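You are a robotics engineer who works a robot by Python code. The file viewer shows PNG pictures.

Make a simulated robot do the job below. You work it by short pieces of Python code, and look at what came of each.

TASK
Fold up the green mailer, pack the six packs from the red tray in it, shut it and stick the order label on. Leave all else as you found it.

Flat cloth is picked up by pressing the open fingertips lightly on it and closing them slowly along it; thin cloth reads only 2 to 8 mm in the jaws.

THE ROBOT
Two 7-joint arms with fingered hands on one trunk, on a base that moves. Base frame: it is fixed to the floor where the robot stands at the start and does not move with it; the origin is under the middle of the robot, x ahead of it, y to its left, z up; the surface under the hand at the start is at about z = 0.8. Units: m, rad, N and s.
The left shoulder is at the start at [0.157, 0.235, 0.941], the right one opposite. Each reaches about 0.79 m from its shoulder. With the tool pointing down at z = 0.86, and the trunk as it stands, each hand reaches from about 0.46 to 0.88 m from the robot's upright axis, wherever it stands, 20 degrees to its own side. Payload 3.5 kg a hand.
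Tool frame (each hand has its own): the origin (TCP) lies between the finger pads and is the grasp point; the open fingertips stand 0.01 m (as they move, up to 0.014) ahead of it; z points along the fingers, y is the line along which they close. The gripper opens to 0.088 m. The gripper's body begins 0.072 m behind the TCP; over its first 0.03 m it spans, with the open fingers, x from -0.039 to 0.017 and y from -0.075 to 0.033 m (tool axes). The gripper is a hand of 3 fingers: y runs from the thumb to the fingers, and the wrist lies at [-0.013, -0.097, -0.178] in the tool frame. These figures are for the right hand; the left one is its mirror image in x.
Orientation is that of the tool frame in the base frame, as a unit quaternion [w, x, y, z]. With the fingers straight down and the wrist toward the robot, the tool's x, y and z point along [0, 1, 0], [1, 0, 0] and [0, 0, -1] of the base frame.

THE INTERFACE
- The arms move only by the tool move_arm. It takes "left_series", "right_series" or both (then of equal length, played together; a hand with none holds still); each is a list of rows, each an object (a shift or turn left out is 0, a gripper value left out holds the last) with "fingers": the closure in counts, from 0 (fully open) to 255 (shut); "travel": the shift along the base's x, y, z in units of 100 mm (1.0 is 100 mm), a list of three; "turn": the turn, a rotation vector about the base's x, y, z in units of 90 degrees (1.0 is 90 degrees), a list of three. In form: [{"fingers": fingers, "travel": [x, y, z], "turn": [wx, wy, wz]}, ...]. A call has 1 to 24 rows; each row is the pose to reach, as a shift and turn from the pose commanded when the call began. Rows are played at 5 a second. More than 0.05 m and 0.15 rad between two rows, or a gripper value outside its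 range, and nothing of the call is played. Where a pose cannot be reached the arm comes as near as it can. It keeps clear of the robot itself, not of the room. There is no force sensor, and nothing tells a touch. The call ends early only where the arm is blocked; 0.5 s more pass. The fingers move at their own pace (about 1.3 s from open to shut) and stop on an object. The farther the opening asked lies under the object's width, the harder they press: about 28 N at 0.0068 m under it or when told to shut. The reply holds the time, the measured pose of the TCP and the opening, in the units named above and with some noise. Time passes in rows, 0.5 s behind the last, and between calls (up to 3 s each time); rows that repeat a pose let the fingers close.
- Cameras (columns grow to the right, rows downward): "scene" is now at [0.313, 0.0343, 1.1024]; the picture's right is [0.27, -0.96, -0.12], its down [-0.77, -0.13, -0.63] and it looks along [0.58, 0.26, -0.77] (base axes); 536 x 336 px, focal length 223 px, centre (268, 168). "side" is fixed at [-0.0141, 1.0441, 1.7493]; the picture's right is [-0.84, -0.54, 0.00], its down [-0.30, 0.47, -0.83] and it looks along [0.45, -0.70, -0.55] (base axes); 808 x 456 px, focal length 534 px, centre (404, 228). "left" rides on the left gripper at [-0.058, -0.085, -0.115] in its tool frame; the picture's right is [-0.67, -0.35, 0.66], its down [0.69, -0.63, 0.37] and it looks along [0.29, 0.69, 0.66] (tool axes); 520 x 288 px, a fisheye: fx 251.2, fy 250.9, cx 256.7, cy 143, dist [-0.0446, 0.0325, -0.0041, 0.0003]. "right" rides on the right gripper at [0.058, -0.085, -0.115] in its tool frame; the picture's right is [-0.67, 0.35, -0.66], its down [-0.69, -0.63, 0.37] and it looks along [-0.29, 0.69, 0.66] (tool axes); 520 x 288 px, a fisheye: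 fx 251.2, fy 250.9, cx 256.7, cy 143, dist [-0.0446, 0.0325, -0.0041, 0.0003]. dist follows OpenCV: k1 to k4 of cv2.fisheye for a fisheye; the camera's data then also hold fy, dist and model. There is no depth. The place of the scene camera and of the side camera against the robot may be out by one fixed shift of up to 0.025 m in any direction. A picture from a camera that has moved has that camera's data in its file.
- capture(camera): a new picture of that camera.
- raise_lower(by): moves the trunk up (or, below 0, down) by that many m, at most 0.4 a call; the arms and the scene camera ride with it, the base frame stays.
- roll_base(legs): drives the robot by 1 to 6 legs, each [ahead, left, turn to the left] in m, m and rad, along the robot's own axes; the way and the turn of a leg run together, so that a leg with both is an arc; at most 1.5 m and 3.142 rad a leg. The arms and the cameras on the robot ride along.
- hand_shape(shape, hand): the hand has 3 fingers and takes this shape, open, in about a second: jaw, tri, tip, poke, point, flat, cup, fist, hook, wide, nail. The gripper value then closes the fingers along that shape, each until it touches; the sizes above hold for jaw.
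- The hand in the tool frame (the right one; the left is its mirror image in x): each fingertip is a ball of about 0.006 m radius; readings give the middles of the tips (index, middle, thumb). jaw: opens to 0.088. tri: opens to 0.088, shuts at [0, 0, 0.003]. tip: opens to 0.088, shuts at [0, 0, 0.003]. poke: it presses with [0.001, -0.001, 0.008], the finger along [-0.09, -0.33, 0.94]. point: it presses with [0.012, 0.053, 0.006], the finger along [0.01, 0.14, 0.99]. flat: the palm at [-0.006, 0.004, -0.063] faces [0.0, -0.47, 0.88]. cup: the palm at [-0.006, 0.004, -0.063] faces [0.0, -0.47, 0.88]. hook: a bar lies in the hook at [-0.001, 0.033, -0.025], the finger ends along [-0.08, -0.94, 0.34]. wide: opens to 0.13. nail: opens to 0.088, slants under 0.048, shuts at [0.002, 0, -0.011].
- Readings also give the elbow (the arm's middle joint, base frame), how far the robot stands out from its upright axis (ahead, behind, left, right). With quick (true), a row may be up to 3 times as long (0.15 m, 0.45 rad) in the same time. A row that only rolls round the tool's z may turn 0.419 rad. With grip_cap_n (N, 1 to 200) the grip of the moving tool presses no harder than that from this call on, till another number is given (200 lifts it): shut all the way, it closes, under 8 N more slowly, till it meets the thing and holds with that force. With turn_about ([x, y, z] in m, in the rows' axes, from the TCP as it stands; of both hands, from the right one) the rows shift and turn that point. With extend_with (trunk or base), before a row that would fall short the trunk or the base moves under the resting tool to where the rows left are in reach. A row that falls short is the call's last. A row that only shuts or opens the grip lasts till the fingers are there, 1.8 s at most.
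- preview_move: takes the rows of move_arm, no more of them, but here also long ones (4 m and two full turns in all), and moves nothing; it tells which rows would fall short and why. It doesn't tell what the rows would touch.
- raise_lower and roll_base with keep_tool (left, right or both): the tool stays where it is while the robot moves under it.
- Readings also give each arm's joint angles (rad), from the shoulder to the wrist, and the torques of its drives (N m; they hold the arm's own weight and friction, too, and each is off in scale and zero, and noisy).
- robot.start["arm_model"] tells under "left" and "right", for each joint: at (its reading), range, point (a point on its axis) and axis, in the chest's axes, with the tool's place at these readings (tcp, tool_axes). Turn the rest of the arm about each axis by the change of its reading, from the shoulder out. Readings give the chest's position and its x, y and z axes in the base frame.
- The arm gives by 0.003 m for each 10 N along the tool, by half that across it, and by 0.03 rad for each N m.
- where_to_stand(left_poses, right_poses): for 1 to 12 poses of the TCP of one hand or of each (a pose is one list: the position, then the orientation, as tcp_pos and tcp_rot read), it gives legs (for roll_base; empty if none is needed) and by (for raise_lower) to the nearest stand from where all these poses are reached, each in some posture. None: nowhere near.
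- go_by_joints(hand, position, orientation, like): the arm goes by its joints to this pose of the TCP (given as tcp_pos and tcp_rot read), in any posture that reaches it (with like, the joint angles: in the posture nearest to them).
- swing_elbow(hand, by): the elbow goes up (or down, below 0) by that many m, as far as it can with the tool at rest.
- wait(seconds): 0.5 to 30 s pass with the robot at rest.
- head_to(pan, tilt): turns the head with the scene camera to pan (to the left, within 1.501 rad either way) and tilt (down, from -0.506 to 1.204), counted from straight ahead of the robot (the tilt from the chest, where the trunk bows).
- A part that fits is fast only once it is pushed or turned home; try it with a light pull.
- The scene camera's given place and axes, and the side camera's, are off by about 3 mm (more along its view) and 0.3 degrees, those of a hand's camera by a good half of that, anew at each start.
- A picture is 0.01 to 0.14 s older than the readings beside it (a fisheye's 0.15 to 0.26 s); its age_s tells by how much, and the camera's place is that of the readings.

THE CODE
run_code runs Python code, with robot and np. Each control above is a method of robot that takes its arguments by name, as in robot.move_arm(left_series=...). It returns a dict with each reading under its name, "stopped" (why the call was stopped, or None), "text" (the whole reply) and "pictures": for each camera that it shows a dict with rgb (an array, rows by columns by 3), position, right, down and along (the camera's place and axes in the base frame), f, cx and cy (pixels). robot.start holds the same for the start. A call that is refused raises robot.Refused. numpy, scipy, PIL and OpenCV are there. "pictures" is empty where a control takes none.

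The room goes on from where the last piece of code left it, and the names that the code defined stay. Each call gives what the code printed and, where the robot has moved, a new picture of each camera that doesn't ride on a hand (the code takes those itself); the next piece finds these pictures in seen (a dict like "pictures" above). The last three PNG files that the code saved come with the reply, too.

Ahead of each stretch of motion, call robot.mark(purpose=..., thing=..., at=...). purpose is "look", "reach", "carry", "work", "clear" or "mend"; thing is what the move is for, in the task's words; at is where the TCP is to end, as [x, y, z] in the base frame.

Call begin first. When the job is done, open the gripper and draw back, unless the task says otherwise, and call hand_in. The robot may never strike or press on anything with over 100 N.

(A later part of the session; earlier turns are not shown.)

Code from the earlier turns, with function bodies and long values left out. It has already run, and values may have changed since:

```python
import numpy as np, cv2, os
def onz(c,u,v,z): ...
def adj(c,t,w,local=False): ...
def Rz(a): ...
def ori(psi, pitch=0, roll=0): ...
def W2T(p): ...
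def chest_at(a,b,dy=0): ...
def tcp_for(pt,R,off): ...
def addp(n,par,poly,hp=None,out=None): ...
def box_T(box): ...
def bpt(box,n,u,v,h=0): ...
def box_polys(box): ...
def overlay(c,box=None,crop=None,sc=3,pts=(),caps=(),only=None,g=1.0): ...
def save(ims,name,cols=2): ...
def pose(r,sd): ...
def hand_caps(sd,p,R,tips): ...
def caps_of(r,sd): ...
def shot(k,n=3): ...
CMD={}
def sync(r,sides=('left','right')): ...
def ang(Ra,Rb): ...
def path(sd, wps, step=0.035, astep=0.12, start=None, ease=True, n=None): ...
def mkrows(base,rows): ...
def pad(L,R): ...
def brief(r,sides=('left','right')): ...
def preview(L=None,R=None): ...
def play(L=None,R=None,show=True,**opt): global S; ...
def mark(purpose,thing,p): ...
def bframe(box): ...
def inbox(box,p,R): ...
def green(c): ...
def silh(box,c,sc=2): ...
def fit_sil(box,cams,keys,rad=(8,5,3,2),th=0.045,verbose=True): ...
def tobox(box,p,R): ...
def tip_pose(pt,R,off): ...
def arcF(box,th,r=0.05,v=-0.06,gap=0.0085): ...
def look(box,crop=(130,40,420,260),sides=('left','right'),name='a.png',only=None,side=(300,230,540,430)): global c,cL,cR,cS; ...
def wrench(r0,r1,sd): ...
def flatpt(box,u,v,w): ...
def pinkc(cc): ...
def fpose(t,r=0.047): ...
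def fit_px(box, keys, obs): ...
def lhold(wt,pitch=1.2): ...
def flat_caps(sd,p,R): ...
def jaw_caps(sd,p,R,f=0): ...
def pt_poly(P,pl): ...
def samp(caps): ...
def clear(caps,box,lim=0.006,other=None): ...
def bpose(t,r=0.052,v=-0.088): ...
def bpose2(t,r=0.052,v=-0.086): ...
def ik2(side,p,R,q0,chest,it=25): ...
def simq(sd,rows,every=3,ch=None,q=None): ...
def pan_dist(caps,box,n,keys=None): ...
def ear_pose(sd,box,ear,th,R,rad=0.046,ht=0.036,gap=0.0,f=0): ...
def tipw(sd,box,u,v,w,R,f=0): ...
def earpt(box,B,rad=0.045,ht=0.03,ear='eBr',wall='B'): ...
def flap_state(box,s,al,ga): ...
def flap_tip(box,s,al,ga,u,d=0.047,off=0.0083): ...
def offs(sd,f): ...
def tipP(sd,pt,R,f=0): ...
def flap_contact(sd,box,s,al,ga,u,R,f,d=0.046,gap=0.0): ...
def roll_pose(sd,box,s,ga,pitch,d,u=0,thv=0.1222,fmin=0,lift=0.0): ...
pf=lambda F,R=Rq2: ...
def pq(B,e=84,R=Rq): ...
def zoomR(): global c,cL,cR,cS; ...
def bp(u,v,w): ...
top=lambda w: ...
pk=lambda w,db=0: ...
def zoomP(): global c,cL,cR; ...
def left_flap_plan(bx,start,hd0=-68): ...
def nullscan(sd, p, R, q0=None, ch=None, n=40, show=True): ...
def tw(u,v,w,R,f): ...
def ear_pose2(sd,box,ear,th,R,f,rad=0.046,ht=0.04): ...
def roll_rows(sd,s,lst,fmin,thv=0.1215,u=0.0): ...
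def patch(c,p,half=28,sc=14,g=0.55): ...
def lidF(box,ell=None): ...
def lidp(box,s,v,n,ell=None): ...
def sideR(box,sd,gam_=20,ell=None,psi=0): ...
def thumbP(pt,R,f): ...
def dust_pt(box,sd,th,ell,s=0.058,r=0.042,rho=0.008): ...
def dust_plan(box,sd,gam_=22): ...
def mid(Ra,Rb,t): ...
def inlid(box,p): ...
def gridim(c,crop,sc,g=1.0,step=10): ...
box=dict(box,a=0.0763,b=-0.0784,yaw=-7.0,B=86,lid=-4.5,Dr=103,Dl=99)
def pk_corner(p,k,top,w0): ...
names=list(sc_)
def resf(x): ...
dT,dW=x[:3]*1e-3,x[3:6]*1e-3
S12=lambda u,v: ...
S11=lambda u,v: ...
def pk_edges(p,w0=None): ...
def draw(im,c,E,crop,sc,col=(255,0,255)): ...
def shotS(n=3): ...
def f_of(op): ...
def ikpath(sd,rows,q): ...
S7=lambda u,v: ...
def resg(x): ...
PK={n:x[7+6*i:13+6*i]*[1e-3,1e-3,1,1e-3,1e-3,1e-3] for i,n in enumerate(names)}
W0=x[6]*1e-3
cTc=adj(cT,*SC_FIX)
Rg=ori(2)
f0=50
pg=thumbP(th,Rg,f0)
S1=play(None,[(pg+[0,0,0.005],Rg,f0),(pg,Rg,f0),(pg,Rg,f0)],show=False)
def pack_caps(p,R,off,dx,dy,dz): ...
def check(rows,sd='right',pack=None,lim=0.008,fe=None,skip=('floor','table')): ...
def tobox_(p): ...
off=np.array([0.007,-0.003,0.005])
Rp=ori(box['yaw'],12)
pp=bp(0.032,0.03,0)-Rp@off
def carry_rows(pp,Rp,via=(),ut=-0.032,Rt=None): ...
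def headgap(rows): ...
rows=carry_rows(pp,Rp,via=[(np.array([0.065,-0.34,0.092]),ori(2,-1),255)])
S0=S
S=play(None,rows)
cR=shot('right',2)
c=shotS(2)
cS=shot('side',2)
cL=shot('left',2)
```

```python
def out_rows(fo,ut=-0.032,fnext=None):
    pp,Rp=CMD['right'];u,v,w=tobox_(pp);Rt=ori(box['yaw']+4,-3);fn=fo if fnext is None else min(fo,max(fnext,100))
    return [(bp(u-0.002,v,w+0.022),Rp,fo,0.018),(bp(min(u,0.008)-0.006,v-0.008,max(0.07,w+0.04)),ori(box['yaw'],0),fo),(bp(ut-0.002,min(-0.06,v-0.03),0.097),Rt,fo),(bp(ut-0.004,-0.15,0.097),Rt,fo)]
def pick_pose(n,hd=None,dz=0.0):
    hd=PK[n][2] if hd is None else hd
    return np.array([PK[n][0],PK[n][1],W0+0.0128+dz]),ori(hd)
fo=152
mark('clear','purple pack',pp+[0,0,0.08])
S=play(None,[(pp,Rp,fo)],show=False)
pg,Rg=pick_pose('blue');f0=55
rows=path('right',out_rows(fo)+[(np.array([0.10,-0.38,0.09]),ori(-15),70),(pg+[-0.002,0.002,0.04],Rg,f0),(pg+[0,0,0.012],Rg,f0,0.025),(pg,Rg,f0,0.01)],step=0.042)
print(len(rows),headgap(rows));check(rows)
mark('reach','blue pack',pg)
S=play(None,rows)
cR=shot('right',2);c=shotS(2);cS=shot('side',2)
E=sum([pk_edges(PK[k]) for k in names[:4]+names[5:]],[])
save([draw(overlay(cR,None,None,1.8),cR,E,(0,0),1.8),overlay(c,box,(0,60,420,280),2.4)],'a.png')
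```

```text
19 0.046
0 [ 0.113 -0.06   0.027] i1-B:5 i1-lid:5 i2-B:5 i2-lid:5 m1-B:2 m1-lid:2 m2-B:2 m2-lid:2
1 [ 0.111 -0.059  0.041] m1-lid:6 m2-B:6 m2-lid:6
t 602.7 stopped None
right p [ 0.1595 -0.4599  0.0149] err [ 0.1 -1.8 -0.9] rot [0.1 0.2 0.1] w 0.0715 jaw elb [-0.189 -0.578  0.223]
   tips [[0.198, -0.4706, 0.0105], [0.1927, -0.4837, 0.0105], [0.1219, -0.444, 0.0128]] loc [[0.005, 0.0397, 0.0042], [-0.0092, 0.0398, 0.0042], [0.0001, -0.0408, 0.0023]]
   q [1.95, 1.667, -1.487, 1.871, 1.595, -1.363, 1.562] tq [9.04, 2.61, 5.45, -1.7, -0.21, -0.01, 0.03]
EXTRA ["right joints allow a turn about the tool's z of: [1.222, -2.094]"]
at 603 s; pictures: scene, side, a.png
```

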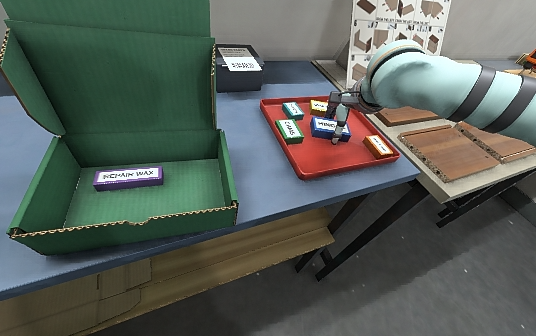

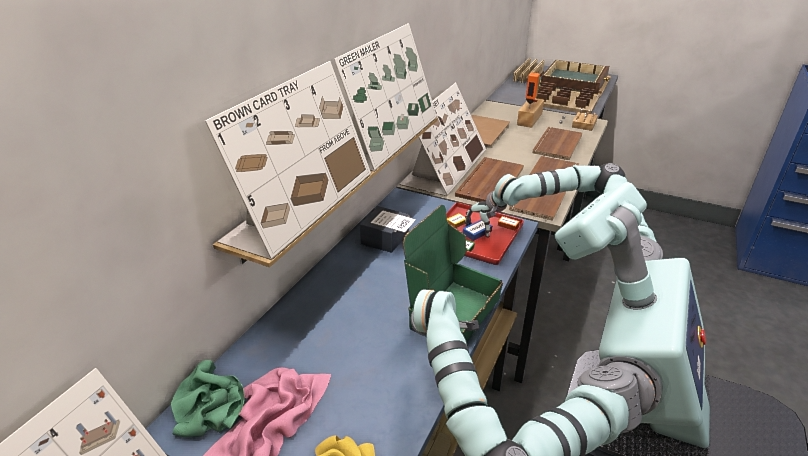

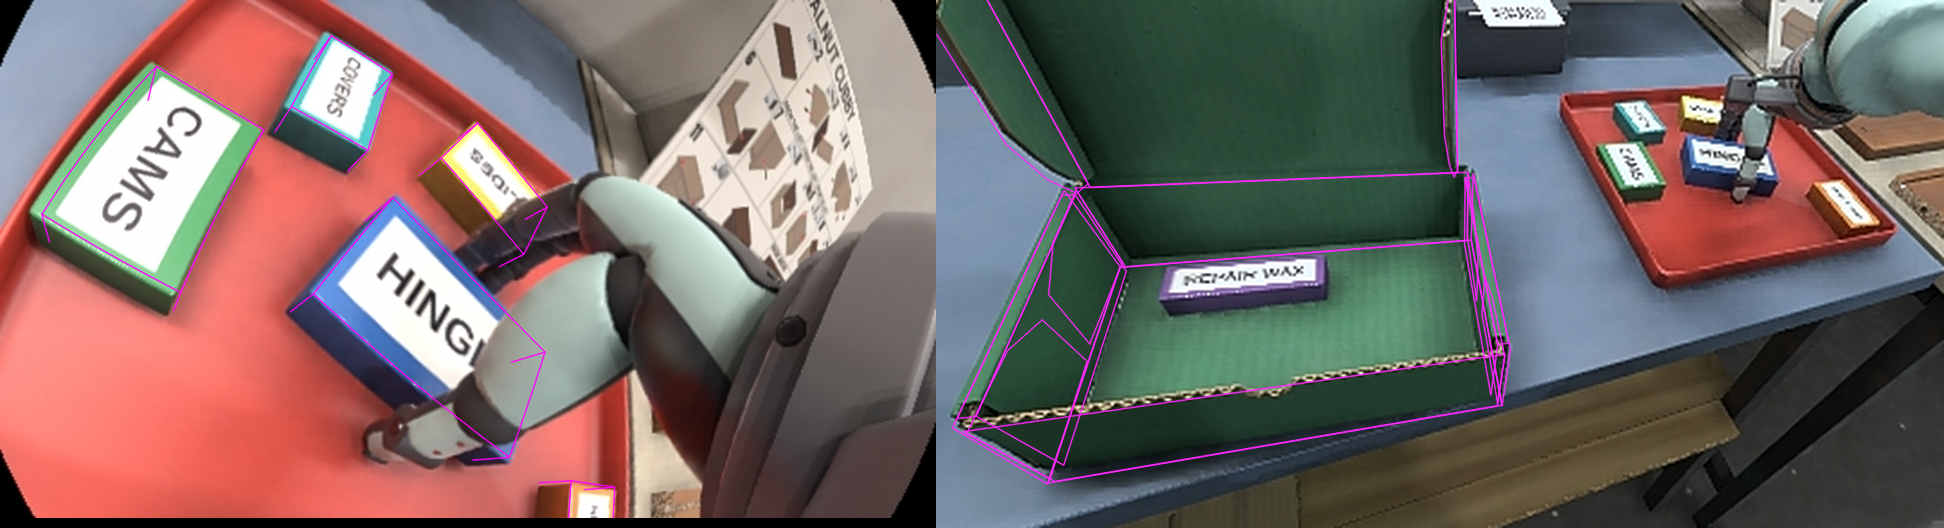

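```python
S2=play(None,[(pg,Rg,255)])
def shotB(n=3): return adj(shot('scene',n),dT,dW)
def refit(keys=('a','b','yaw','B','lid','Dl','Dr'),cams=None):
    global c,cS,cL,box
    c=shotB();cS=shot('side');cL=shot('left',2)
    box=fit_sil(box,[c,cS,cL],list(keys),rad=(5,3,2));return box
refit()
def onbox(cc,x_,y_,w): return np.round(tobox_(W2T(onz(cc,x_,y_,0.8+w))),4)
save([gridim(c,(60,130,240,260),6,g=0.7)],'a.png')
im=overlay(c,box,(0,0,260,270),3);save([gridim(c,(60,130,240,260),6,g=0.7),im],'a.png')
```

```text
t 604.4 stopped None
right p [ 0.1597 -0.46    0.0148] err [ 0.3 -1.9 -1. ] rot [0.1 0.2 0.1] w 0.0488 jaw elb [-0.189 -0.578  0.223]
   tips [[0.1853, -0.4648, 0.0104], [0.1802, -0.4783, 0.0113], [0.1262, -0.4461, 0.0122]] loc [[0.0055, 0.0255, 0.0043], [-0.009, 0.026, 0.0034], [-0.0001, -0.0362, 0.0028]]
   q [1.95, 1.667, -1.487, 1.871, 1.595, -1.363, 1.562] tq [8.99, 3.14, 5.18, -1.29, -0.09, -0.05, 0.07]
EXTRA ["right joints allow a turn about the tool's z of: [1.222, -2.094]"]
{'a': 0.0827, 'b': -0.0786, 'yaw': -7.0997, 'B': 84.6615, 'lid': -1.7845, 'Dl': 101.024, 'Dr': 103.7744} 525 med 0.36
at 604 s; pictures: scene, side, a.png
```

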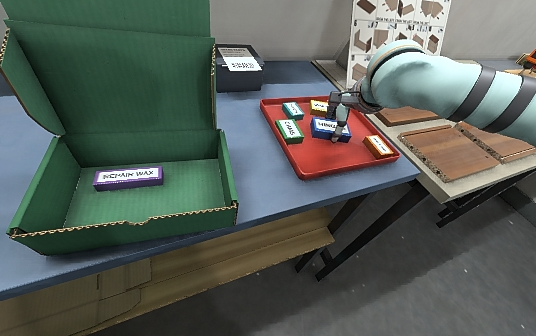

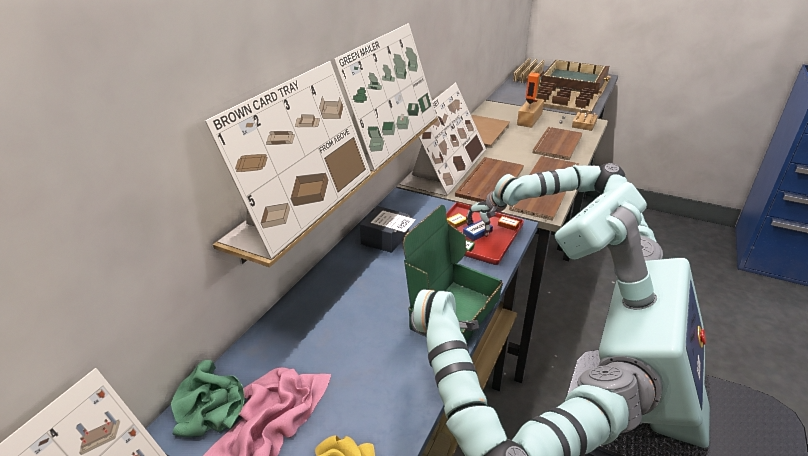

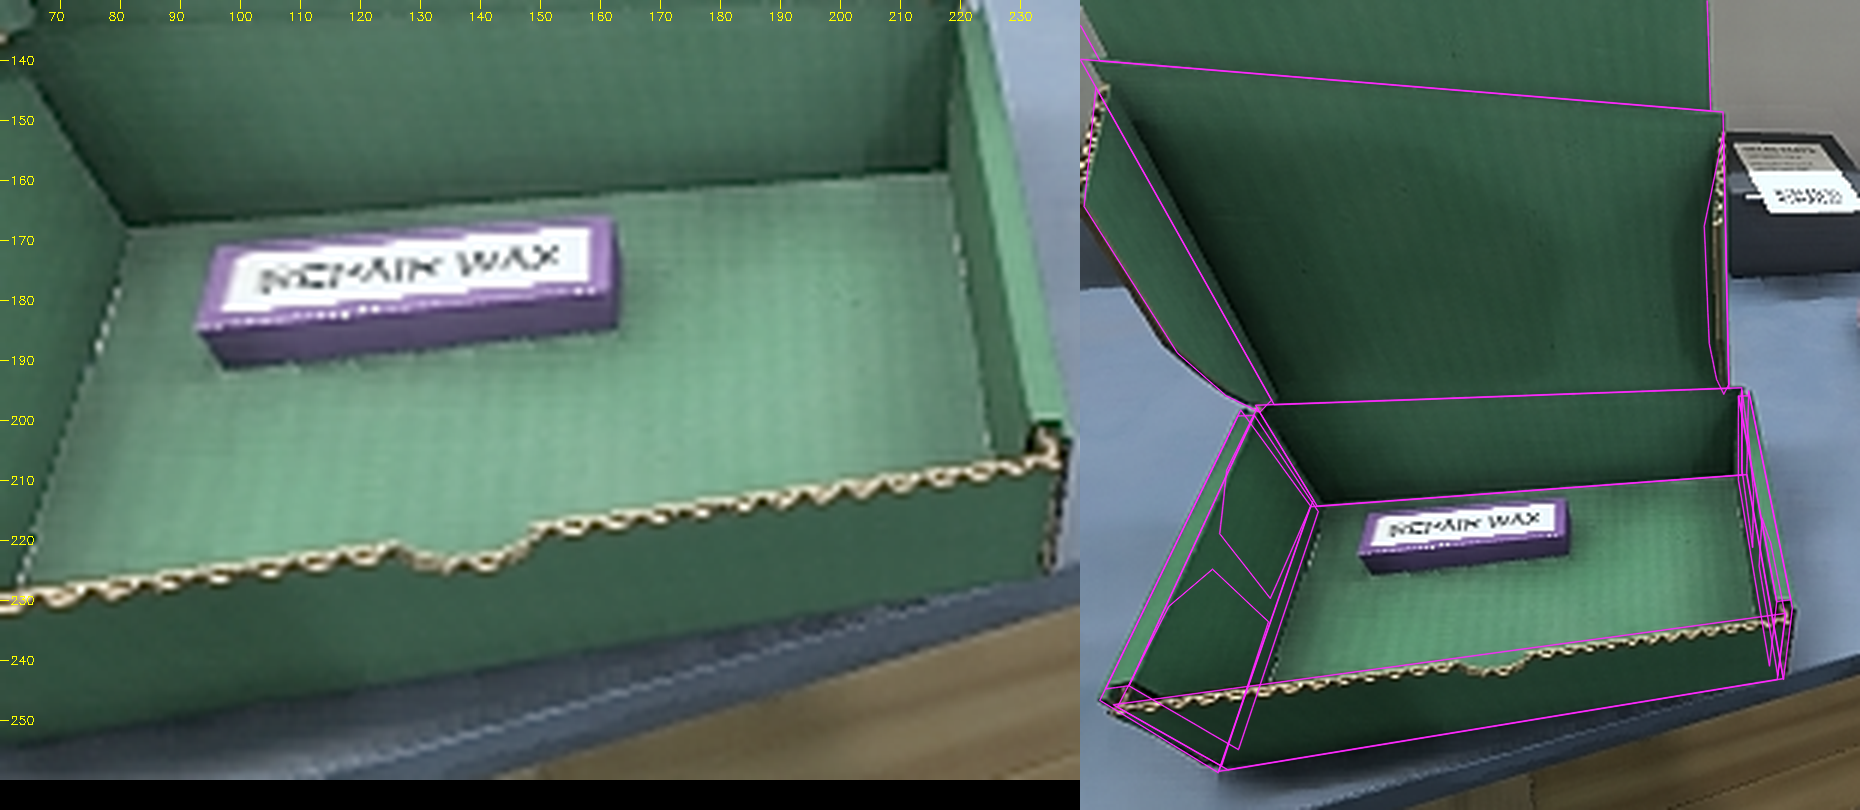

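```python
print(onbox(c,97,191.5,0.0035),onbox(c,163,184.7,0.0035),onbox(c,81.5,168.5,0.0035),onbox(c,218,158.7,0.0035))
off=np.array([0.002,-0.005,0.003]);Rp=ori(box['yaw'],-2)
for uu in (-0.018,-0.022):
    pp=bp(uu,0.034,0)-Rp@off;pp[2]=0.0165
    print(uu,clear(jaw_caps('right',pp,Rp,f_of(0.058)),box,0.012))
```

```text
[0.0195 0.0764 0.0035] [ 0.0198 -0.0131  0.0035] [0.0677 0.1056 0.0035] [ 0.0671 -0.1049  0.0035]
-0.018 i2-floor:5 i2-table:7 m2-floor:4 m2-table:6 th1-F:9 th2-floor:9 th2-F:11 th2-table:10
-0.022 i2-floor:5 i2-table:7 m2-floor:4 m2-table:6 th1-F:5 th2-floor:9 th2-F:7 th2-table:10
at 604 s; pictures: none, as the robot has not moved
```

```python
Rp=ori(box['yaw'],0)
pa=bp(-0.020,0.033,0)-Rp@off;pa[2]=0.0195
pp=bp(-0.013,0.033,0)-Rp@off;pp[2]=0.0158
u,v,w=tobox_(pa);Rt=ori(box['yaw']+4,-3);ut=-0.034
rows=path('right',[(pg+[-0.002,0.003,0.035],Rg,255,0.025),(np.array([0.09,-0.35,0.092]),ori(-12,-1),255),(bp(ut,-0.16,0.102),Rt,255),(bp(ut+0.006,-0.04,0.102),Rt,255),(bp(u,v-0.004,0.072),Rp,255),(pa+[0,0,0.012],Rp,255,0.025),(pa,Rp,255,0.01),(pp,Rp,255,0.005)],step=0.04)
print(len(rows),headgap(rows));check(rows,pack=(off,0.086,0.049,0.02),fe=115)
mark('carry','blue pack',pp)
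S=play(None,rows)
cR=shot('right',2);cL=shot('left',2)
save([overlay(cR,None,None,1.8),overlay(cL,None,(200,0,450,130),3.5)],'a.png')
```

```text
20 0.052
16 [ 0.072 -0.046  0.023] th1-F:6
17 [ 0.072 -0.046  0.018] th1-F:7
t 608.8 stopped None
right p [ 0.0768 -0.0463  0.0219] err [-1.8  0.5  6.1] rot [-0.1 -0.6 -0.1] w 0.0439 jaw elb [-0.034 -0.325  0.267]
   tips [[0.1011, -0.0457, 0.0194], [0.1, -0.0583, 0.0191], [0.0433, -0.043, 0.02]] loc [[0.0037, 0.024, 0.0028], [-0.009, 0.0245, 0.0031], [-0.0009, -0.0337, 0.0015]]
   q [2.344, 0.667, -1.588, 1.892, 1.81, -1.78, 2.45] tq [7.78, 3.29, 0.85, -1.51, 0.5, 0.14, 0.06]
EXTRA ["right joints allow a turn about the tool's z of: [1.047, -2.793]"]
at 609 s; pictures: scene, side, a.png
```

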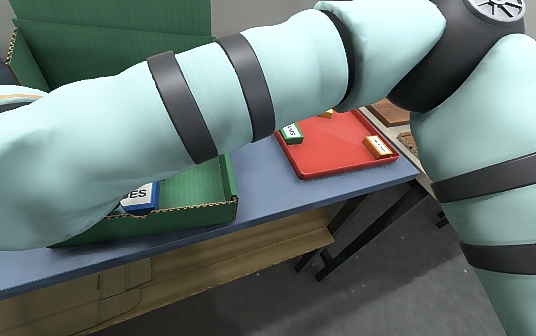

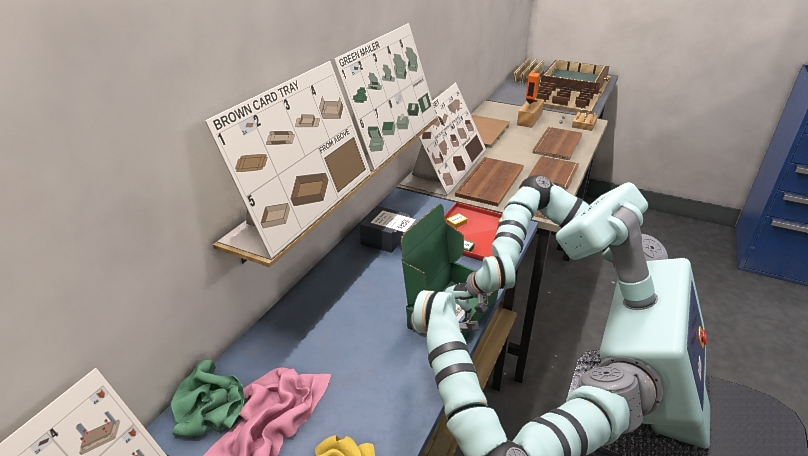

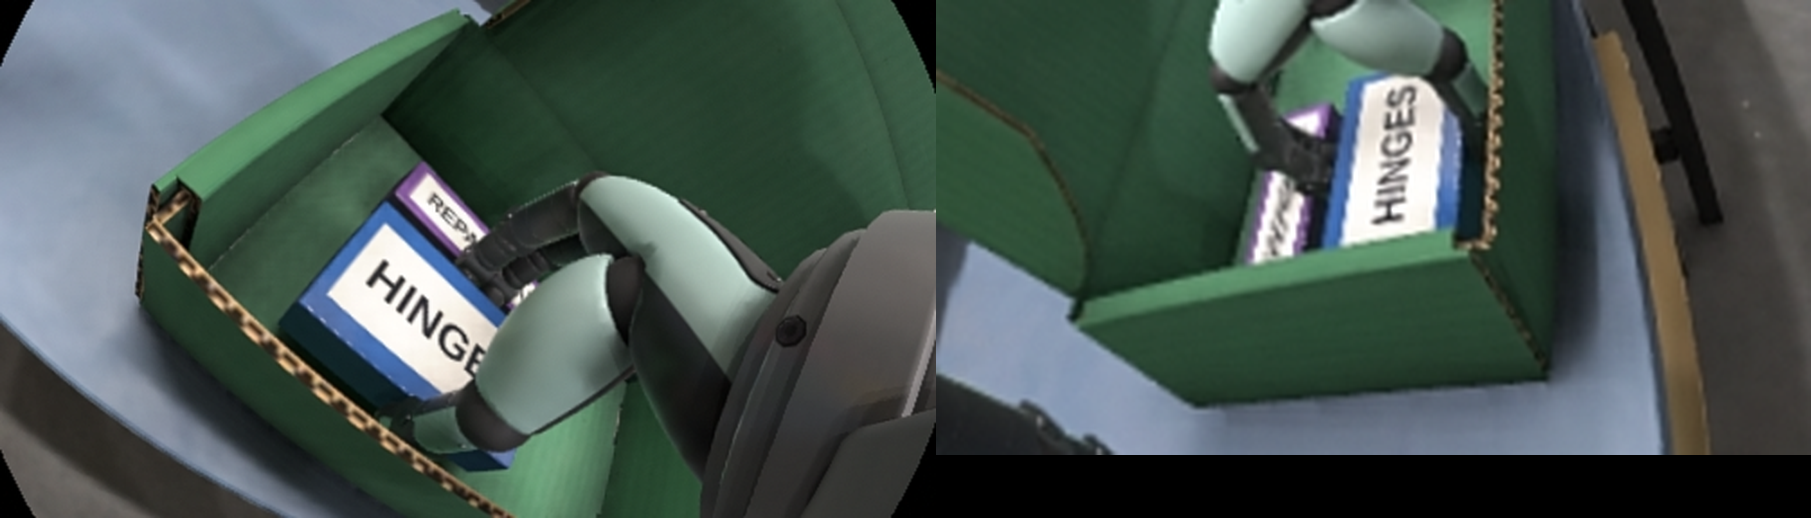

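```python
cR=shot('right',3);c=shotB();cS=shot('side');cL=shot('left',2)
box=fit_sil(box,[c,cS,cL,cR],['a','b','yaw','B','lid','F'],rad=(6,4,3,2))
pc,Rc=pose(S,'right')
print([np.round(tobox_(pc+Rc@np.array(l)),4).tolist() for l in ([0.0037,0.024,0.0028],[-0.009,0.0245,0.0031],[-0.0009,-0.0337,0.0015])])
save([overlay(cR,box,(60,0,360,288),3),overlay(cL,box,(200,0,450,130),4)],'a.png')
```

```text
{'a': 0.0896, 'b': -0.0779, 'yaw': -7.1667, 'B': 85.762, 'lid': -2.8529, 'F': 69.874} 453 med 0.46
[[0.0074, 0.0335, 0.0194], [0.0079, 0.0208, 0.0191], [-0.0503, 0.0289, 0.02]]
at 609 s; pictures: a.png
```

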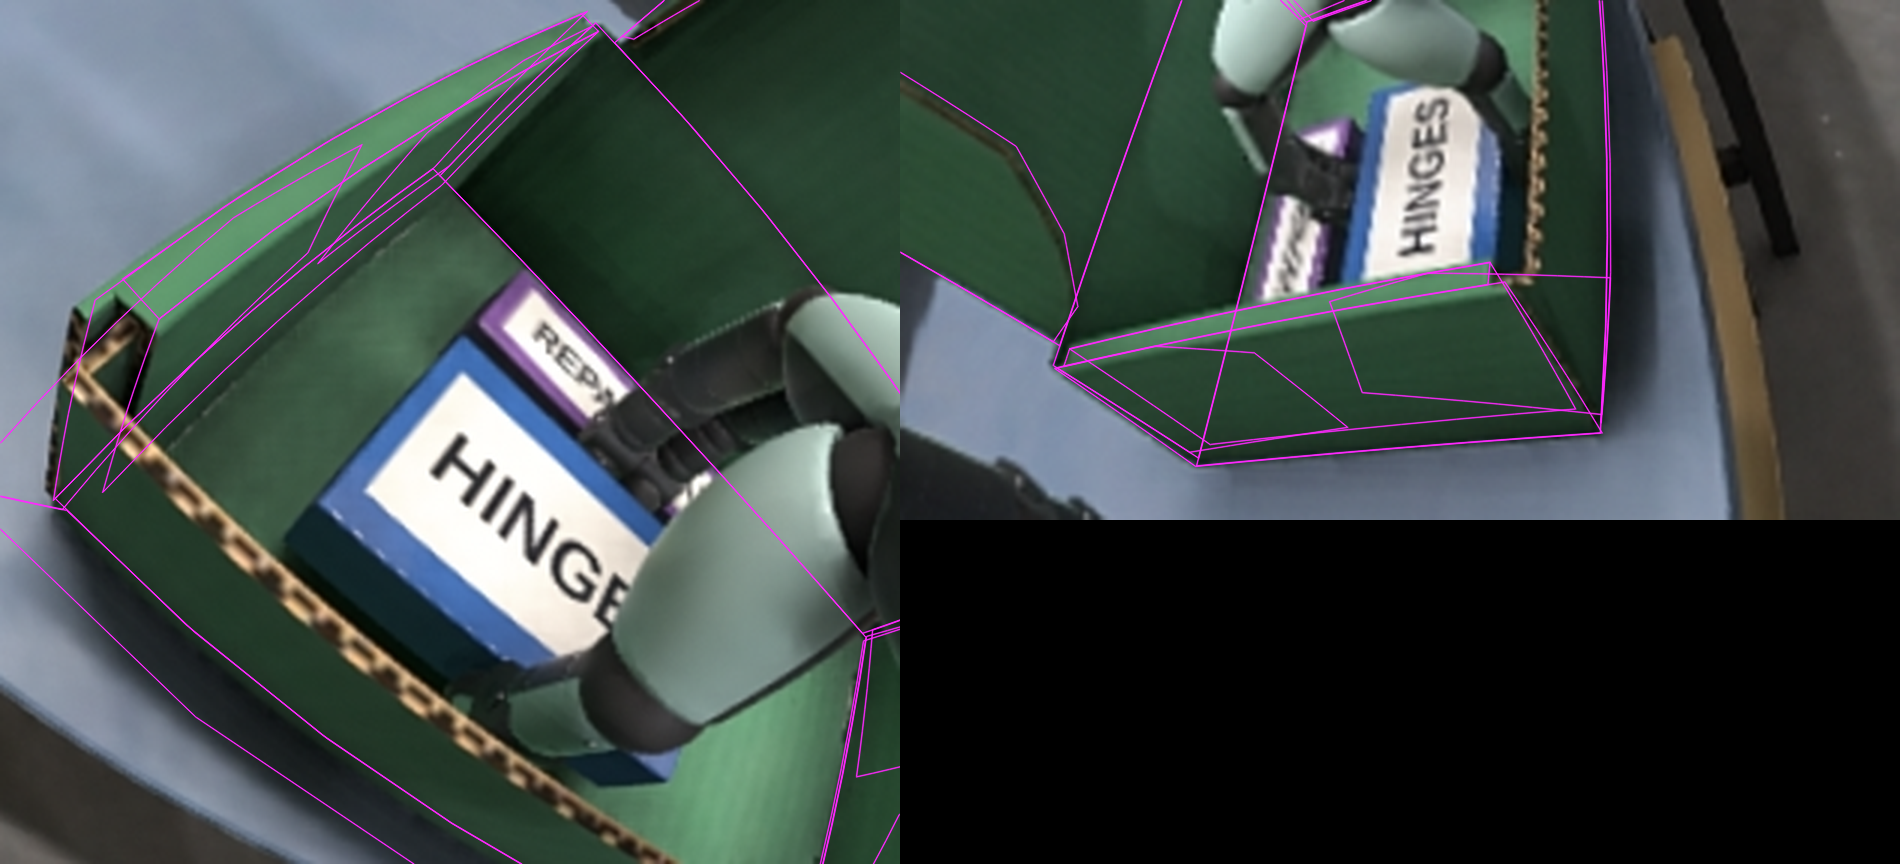

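```python
box['F']=88
pp=pc.copy();pp[2]=0.0212;pp[0]+=0.001;Rp=CMD['right'][1];fo=90
mark('clear','blue pack',pp+[0,0,0.08])
S=play(None,[(pp,Rp,255),(pp,Rp,110),(pp+[0.001,0,0],Rp,fo)],show=False)
pg,Rg=pick_pose('orange',PK['orange'][2]-90);f0=45
hov=pg+[0,0.008,0.035]
rows=path('right',out_rows(fo)+[(np.array([0.06,-0.36,0.095]),ori(-35),70),(hov+[0,0.03,0.025],ori(-78),f0),(hov,Rg,f0)],step=0.042)
print(len(rows),headgap(rows));check(rows)
r=preview(None,rows)
```

```text
21 0.06
0 [ 0.079 -0.046  0.025] th1-F:6
PREVIEW 21 every row is in reach
right fingertips at the last pose, as now bent (base frame): [[0.509, -0.386, 0.847], [0.495, -0.387, 0.846], [0.501, -0.317, 0.847]]
at 611 s; pictures: scene, side
```

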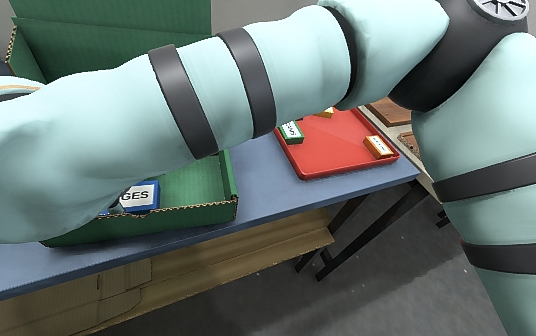

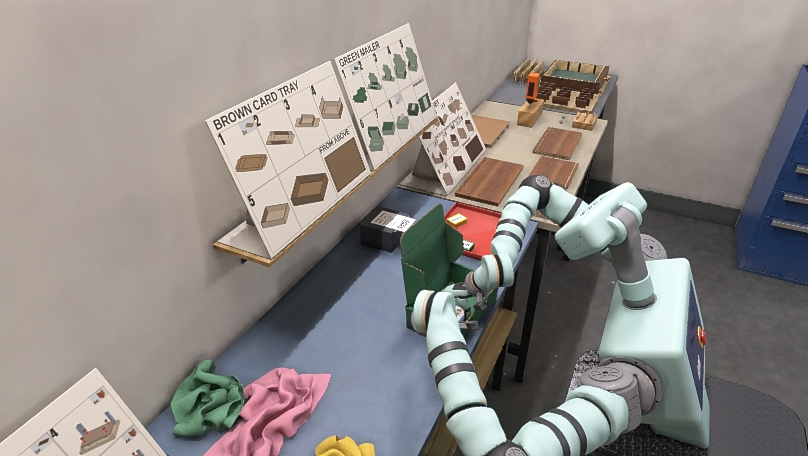

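```python
f0=12;hov=np.array([PK['orange'][0]+0.002,-0.5675,0.034])-Rg@offs('right',f0)
rows=path('right',out_rows(fo)+[(np.array([0.065,-0.36,0.095]),ori(-35),60),(hov+[0,0.03,0.035],ori(-80),f0),(hov,Rg,f0)],step=0.042)
print(np.round(hov,4),len(rows))
mark('reach','orange pack',hov-[0,0,0.02])
S=play(None,rows)
refit()
cR=shot('right',4)
E=pk_edges(PK['orange'])
save([draw(gridim(cR,(120,60,400,260),4,g=0.7),cR,E,(120,60),4),overlay(c,box,(0,60,420,280),2)],'a.png')
```

```text
[ 0.0902 -0.5202  0.0366] 21
t 616.3 stopped None
right p [ 0.0896 -0.5206  0.0372] err [-0.6 -0.5  0.6] rot [-0.1 -0.1  0. ] w 0.0811 jaw elb [-0.171 -0.561  0.256]
   tips [[0.0915, -0.5682, 0.0346], [0.0775, -0.5672, 0.0324], [0.0929, -0.4728, 0.035]] loc [[0.0051, 0.0473, 0.0027], [-0.0089, 0.0473, 0.0049], [0.0001, -0.048, 0.0021]]
   q [2.36, 1.59, -1.92, 1.796, 2.199, -2.262, 3.026] tq [9.31, -0.74, 4.7, -1.75, -0.23, -0.44, 0.11]
EXTRA ["right joints allow a turn about the tool's z of: [0.0, -2.618]"]
{'a': 0.0925, 'b': -0.0801, 'yaw': -7.5537, 'B': 85.2665, 'lid': -2.4298, 'Dl': 100.3378, 'Dr': 104.1049} 540 med 0.46
at 616 s; pictures: scene, side, a.png
```

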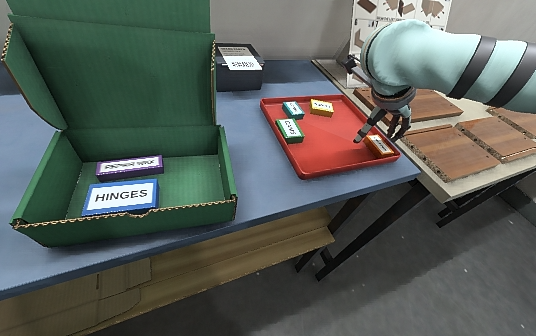

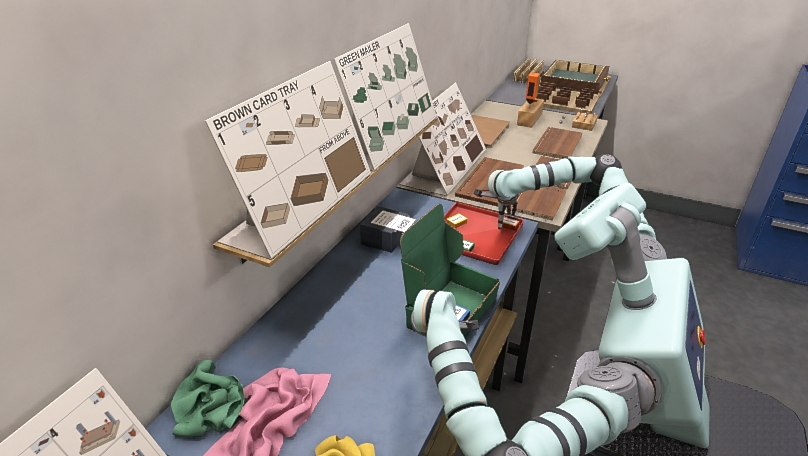

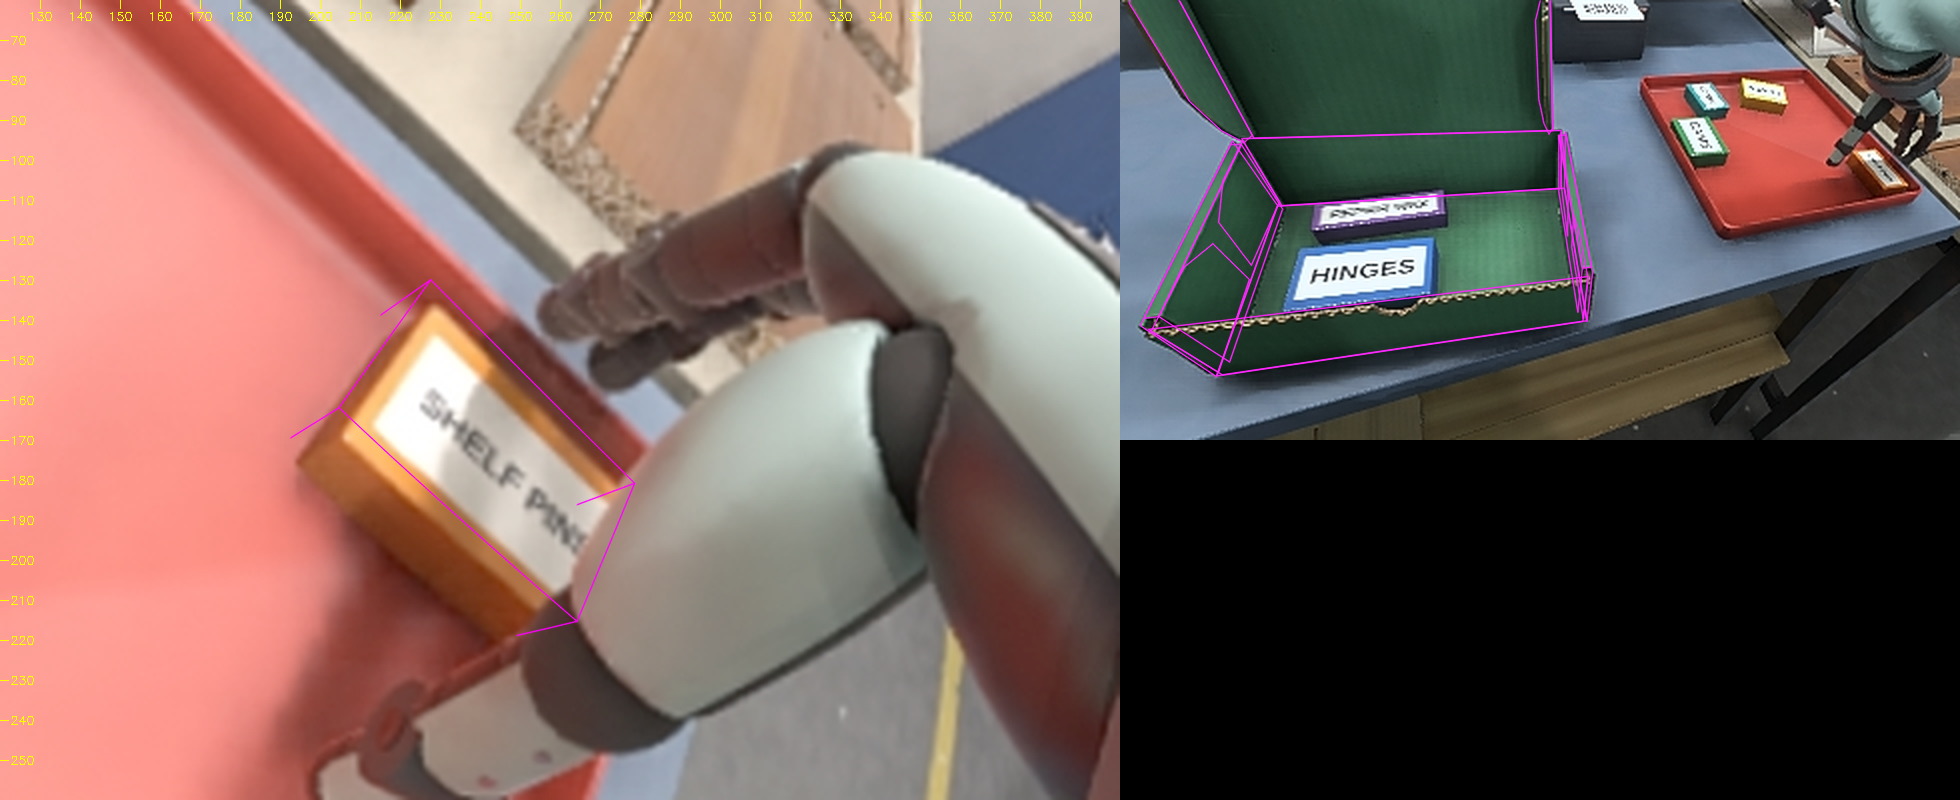

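```python
S4=lambda u,v:(120+u/4,60+v/4)
for nm,p,hh in (('FR top',(432,300),0.0204),('right edge',(610,482),0.0204),('FL top',(340,428),0.0204),('FL bot',(295,462),0.003),('left bot',(490,638),0.003),('rim in',(420,262),0.019),('rim in2',(630,440),0.019),('rim out',(440,250),0.019),('junction',(300,212),0.003),('junction',(380,290),0.003)):
    print(nm,np.round(W2T(onz(cR,*S4(*p),0.8+hh)),4))
for nm,p in (('blueFL',(1295,241)),('blueFR',(1436,238)),('blueNR',(1438,294)),('blueNL',(1284,311))): print(nm,onbox(c,(p[0]-1120)/2,60+p[1]/2,0.023))
for nm,p in (('purple NL bot',(1317,243)),('purple NR bot',(1447,226))): print(nm,onbox(c,(p[0]-1120)/2,60+p[1]/2,0.0035))
```

```text
FR top [ 0.1089 -0.5588  0.0204]
right edge [ 0.0582 -0.5543  0.0204]
FL top [ 0.1117 -0.5243  0.0204]
FL bot [ 0.1106 -0.5239  0.003 ]
left bot [ 0.0602 -0.5193  0.003 ]
rim in [ 0.1144 -0.5653  0.019 ]
rim in2 [ 0.0559 -0.568   0.019 ]
rim out [ 0.1122 -0.5712  0.019 ]
junction [ 0.1366 -0.5684  0.003 ]
junction [ 0.114  -0.5673  0.003 ]
blueFL [0.014  0.0819 0.023 ]
blueFR [ 0.0056 -0.0094  0.023 ]
blueNR [-0.0438 -0.013   0.023 ]
blueNL [-0.0427  0.0762  0.023 ]
purple NL bot [0.0264 0.0775 0.0035]
purple NR bot [ 0.0329 -0.0128  0.0035]
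at 616 s; pictures: none, as the robot has not moved
```

```python
pg=hov+[-0.003,0.0047,0];pg[2]=0.0162
S0=S
rows=path('right',[(pg+[0,0,0.012],Rg,f0,0.005),(pg,Rg,f0,0.004)],ease=False)
S1=play(None,rows);print(wrench(S0,S1,'right'))
cR=shot('right',2)
save([overlay(cR,None,(120,60,400,260),4,g=0.7)],'a.png')
```

```text
t 617.9 stopped None
right p [ 0.0877 -0.5137  0.0248] err [0.6 1.8 8.6] rot [-2.1 -0.5  0.3] w 0.0818 jaw elb [-0.164 -0.556  0.259]
   tips [[0.089, -0.5653, 0.0253], [0.0759, -0.5605, 0.0215], [0.0909, -0.4659, 0.021]] loc [[0.0045, 0.0514, 0.0014], [-0.0089, 0.0473, 0.0049], [0.0001, -0.048, 0.0021]]
   q [2.381, 1.564, -2.0, 1.824, 2.143, -2.199, 3.046] tq [2.1, 0.96, -0.24, -1.08, 1.66, 1.55, -0.12]
EXTRA ["right joints allow a turn about the tool's z of: [0.0, -2.618]"]
[ 1.2  3.1 17.7]
at 618 s; pictures: scene, side, a.png
```

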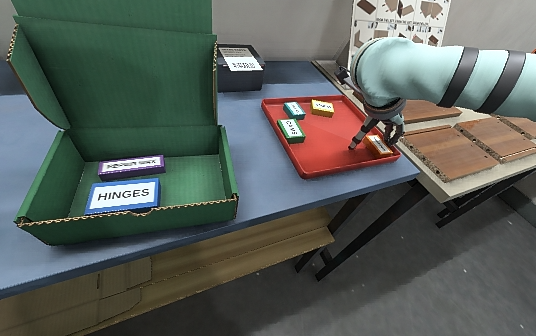

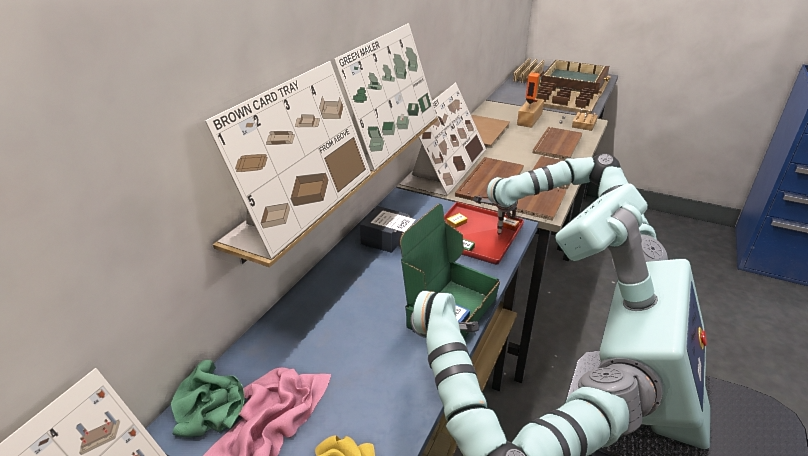

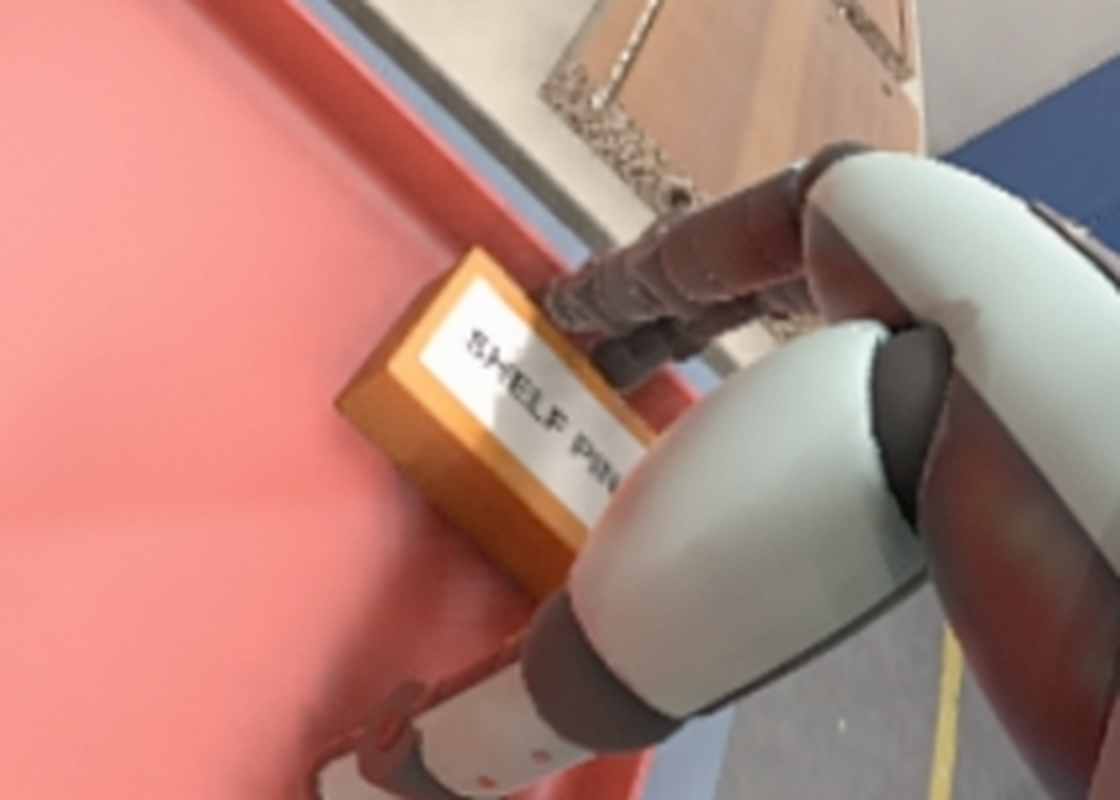

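```python
mark('mend','orange pack, finger off the tray rim',pg+[0,0.01,0])
p1=pg+[0,0.0005,0];p1[2]=0.0255
p2=pg+[0,0.005,0];p2[2]=0.0235
p3=pg+[0,0.010,0];p3[2]=0.020
p4=pg+[0,0.012,0];p4[2]=0.0162
S1=play(None,[(pg+[0,0,0.005],Rg,f0),(p1,Rg,f0),(p2,Rg,f0),(p3,Rg,f0),(p4,Rg,f0)]);print(wrench(S0,S1,'right'))
cR=shot('right',2);c=shotS(2)
save([overlay(cR,None,(120,60,400,260),3,g=0.7),overlay(c,None,(255,78,415,195),5),overlay(cTc,None,(255,78,415,195),5)],'a.png')
```

```text
t 619.5 stopped None
right p [ 0.0883 -0.503   0.0164] err [1.1 0.5 0.2] rot [-0.1 -0.1  0.2] w 0.0797 jaw elb [-0.162 -0.546  0.271]
   tips [[0.0902, -0.5486, 0.0142], [0.0766, -0.5512, 0.013], [0.0915, -0.4551, 0.0142]] loc [[0.0049, 0.0454, 0.0023], [-0.0085, 0.0489, 0.0035], [0.0001, -0.048, 0.0021]]
   q [2.489, 1.527, -2.142, 1.833, 2.157, -2.105, 3.025] tq [8.77, -2.45, 4.37, -1.83, -0.17, -0.18, 0.08]
EXTRA ["right joints allow a turn about the tool's z of: [0.0, -2.618]"]
[-5.3 -1.5  4.8]
at 619 s; pictures: scene, side, a.png
```

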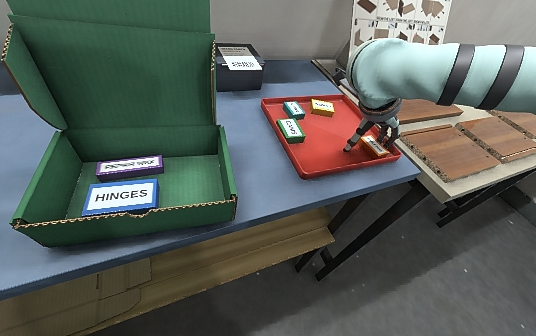

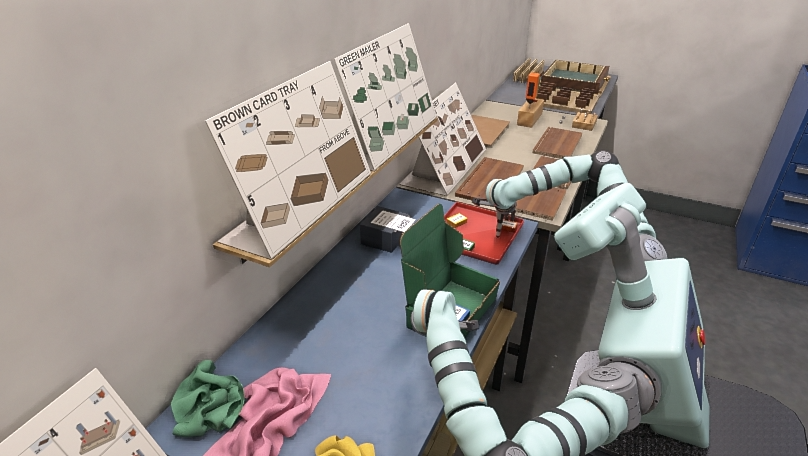

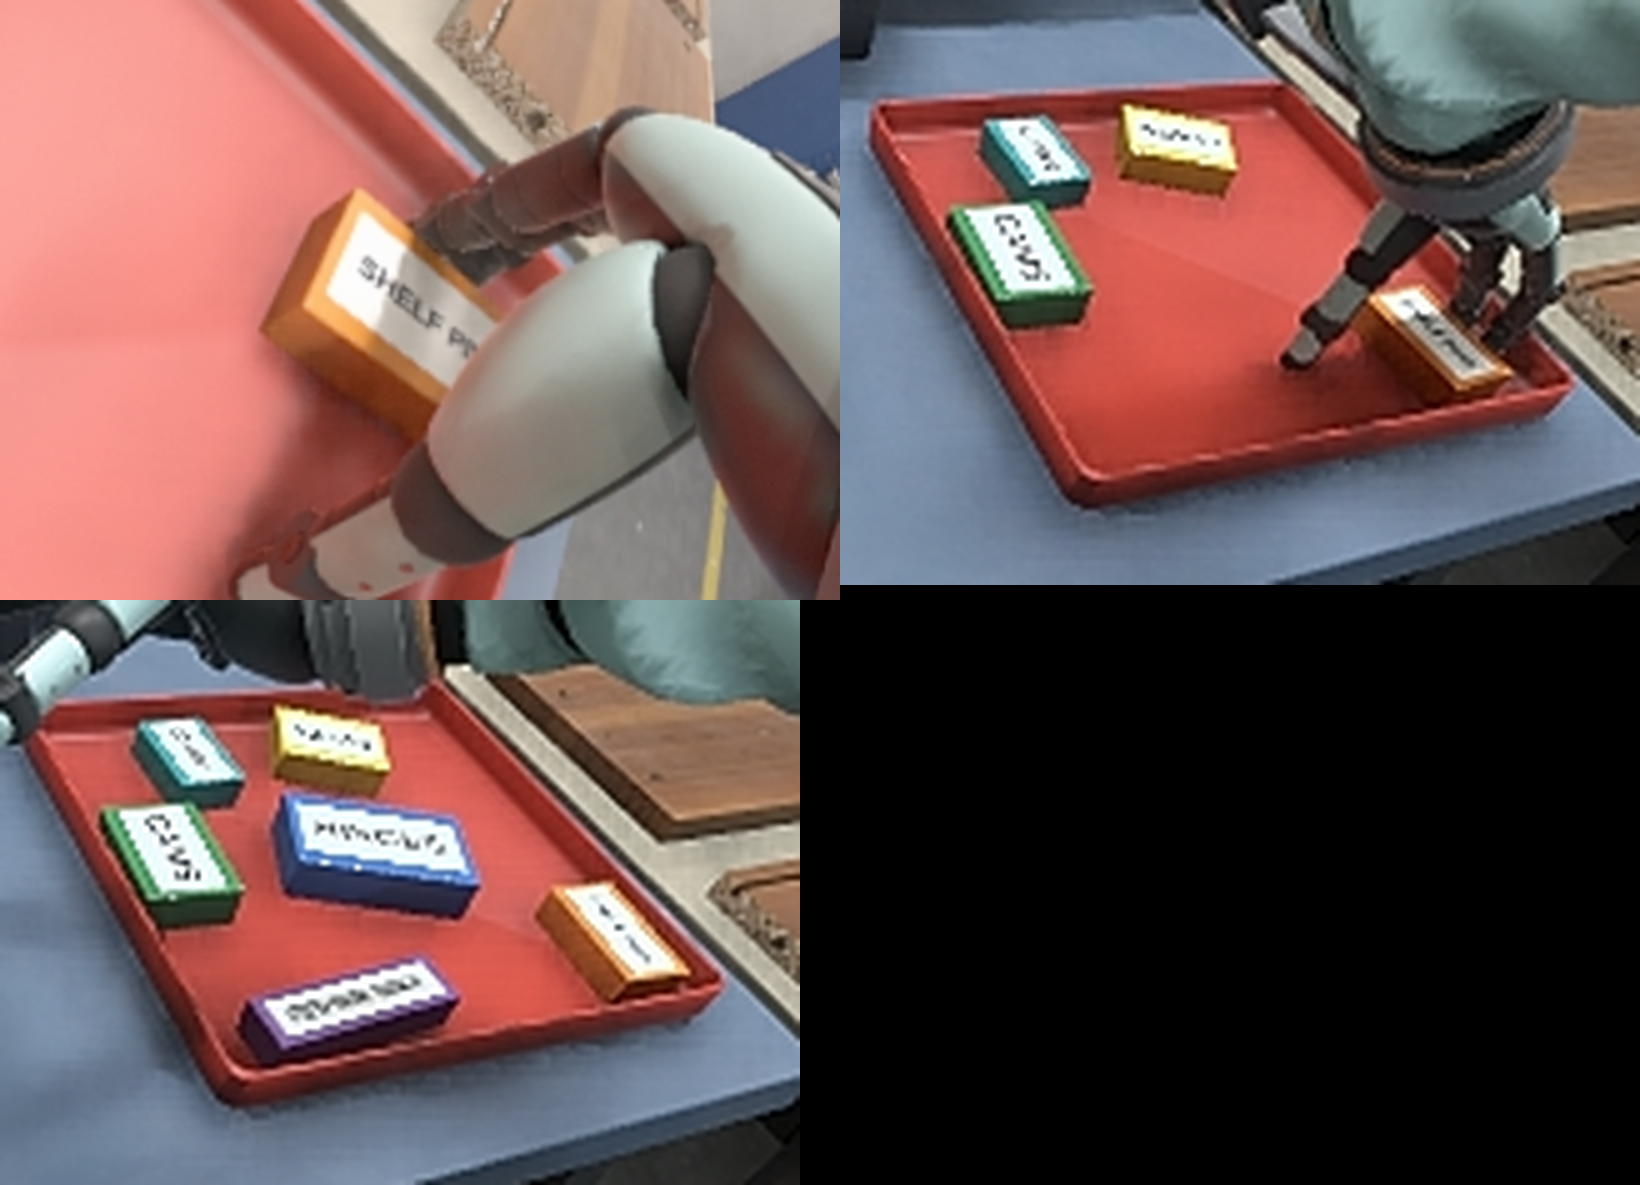

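```python
pg=CMD['right'][0].copy()
mark('reach','orange pack',pg)
S2=play(None,[(pg,Rg,255)])
mark('carry','orange pack',bp(0,-0.048,0.017))
S=play(None,path('right',[(pg+[0.003,0.004,0.03],ori(-92),255,0.018)]))
cR=shot('right',2);c=shotS(2)
save([overlay(cR,None,(120,60,400,288),3,g=0.7),overlay(c,None,(255,78,415,195),5)],'a.png')
```

```text
t 622.2 stopped None
right p [ 0.0886 -0.503   0.016 ] err [ 1.4  0.5 -0.2] rot [-0.1 -0.1  0.2] w 0.0435 jaw elb [-0.162 -0.546  0.271]
   tips [[0.0908, -0.537, 0.0102], [0.0773, -0.5241, 0.0125], [0.0905, -0.4828, 0.0139]] loc [[0.0044, 0.0338, 0.0059], [-0.0099, 0.0218, 0.0035], [0.0006, -0.0203, 0.0021]]
   q [2.487, 1.527, -2.14, 1.833, 2.157, -2.105, 3.025] tq [9.54, -2.33, 4.62, -2.21, -0.13, -0.35, 0.02]
EXTRA ["right joints allow a turn about the tool's z of: [0.0, -2.618]"]
t 623.1 stopped None
right p [ 0.0917 -0.5001  0.0465] err [ 1.5 -0.6  0.3] rot [ 0.   0.1 -0. ] w 0.0386 jaw elb [-0.167 -0.542  0.28 ]
   tips [[0.0959, -0.5307, 0.0418], [0.0817, -0.5204, 0.0424], [0.093, -0.4798, 0.0444]] loc [[0.0053, 0.0305, 0.0047], [-0.0093, 0.0207, 0.0041], [0.0006, -0.0203, 0.0021]]
   q [2.553, 1.527, -2.129, 1.808, 2.22, -2.178, 2.995] tq [9.0, -2.13, 5.01, -1.8, -0.35, -0.39, -0.04]
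EXTRA ["right joints allow a turn about the tool's z of: [0.0, -2.618]"]
at 623 s; pictures: scene, side, a.png
```

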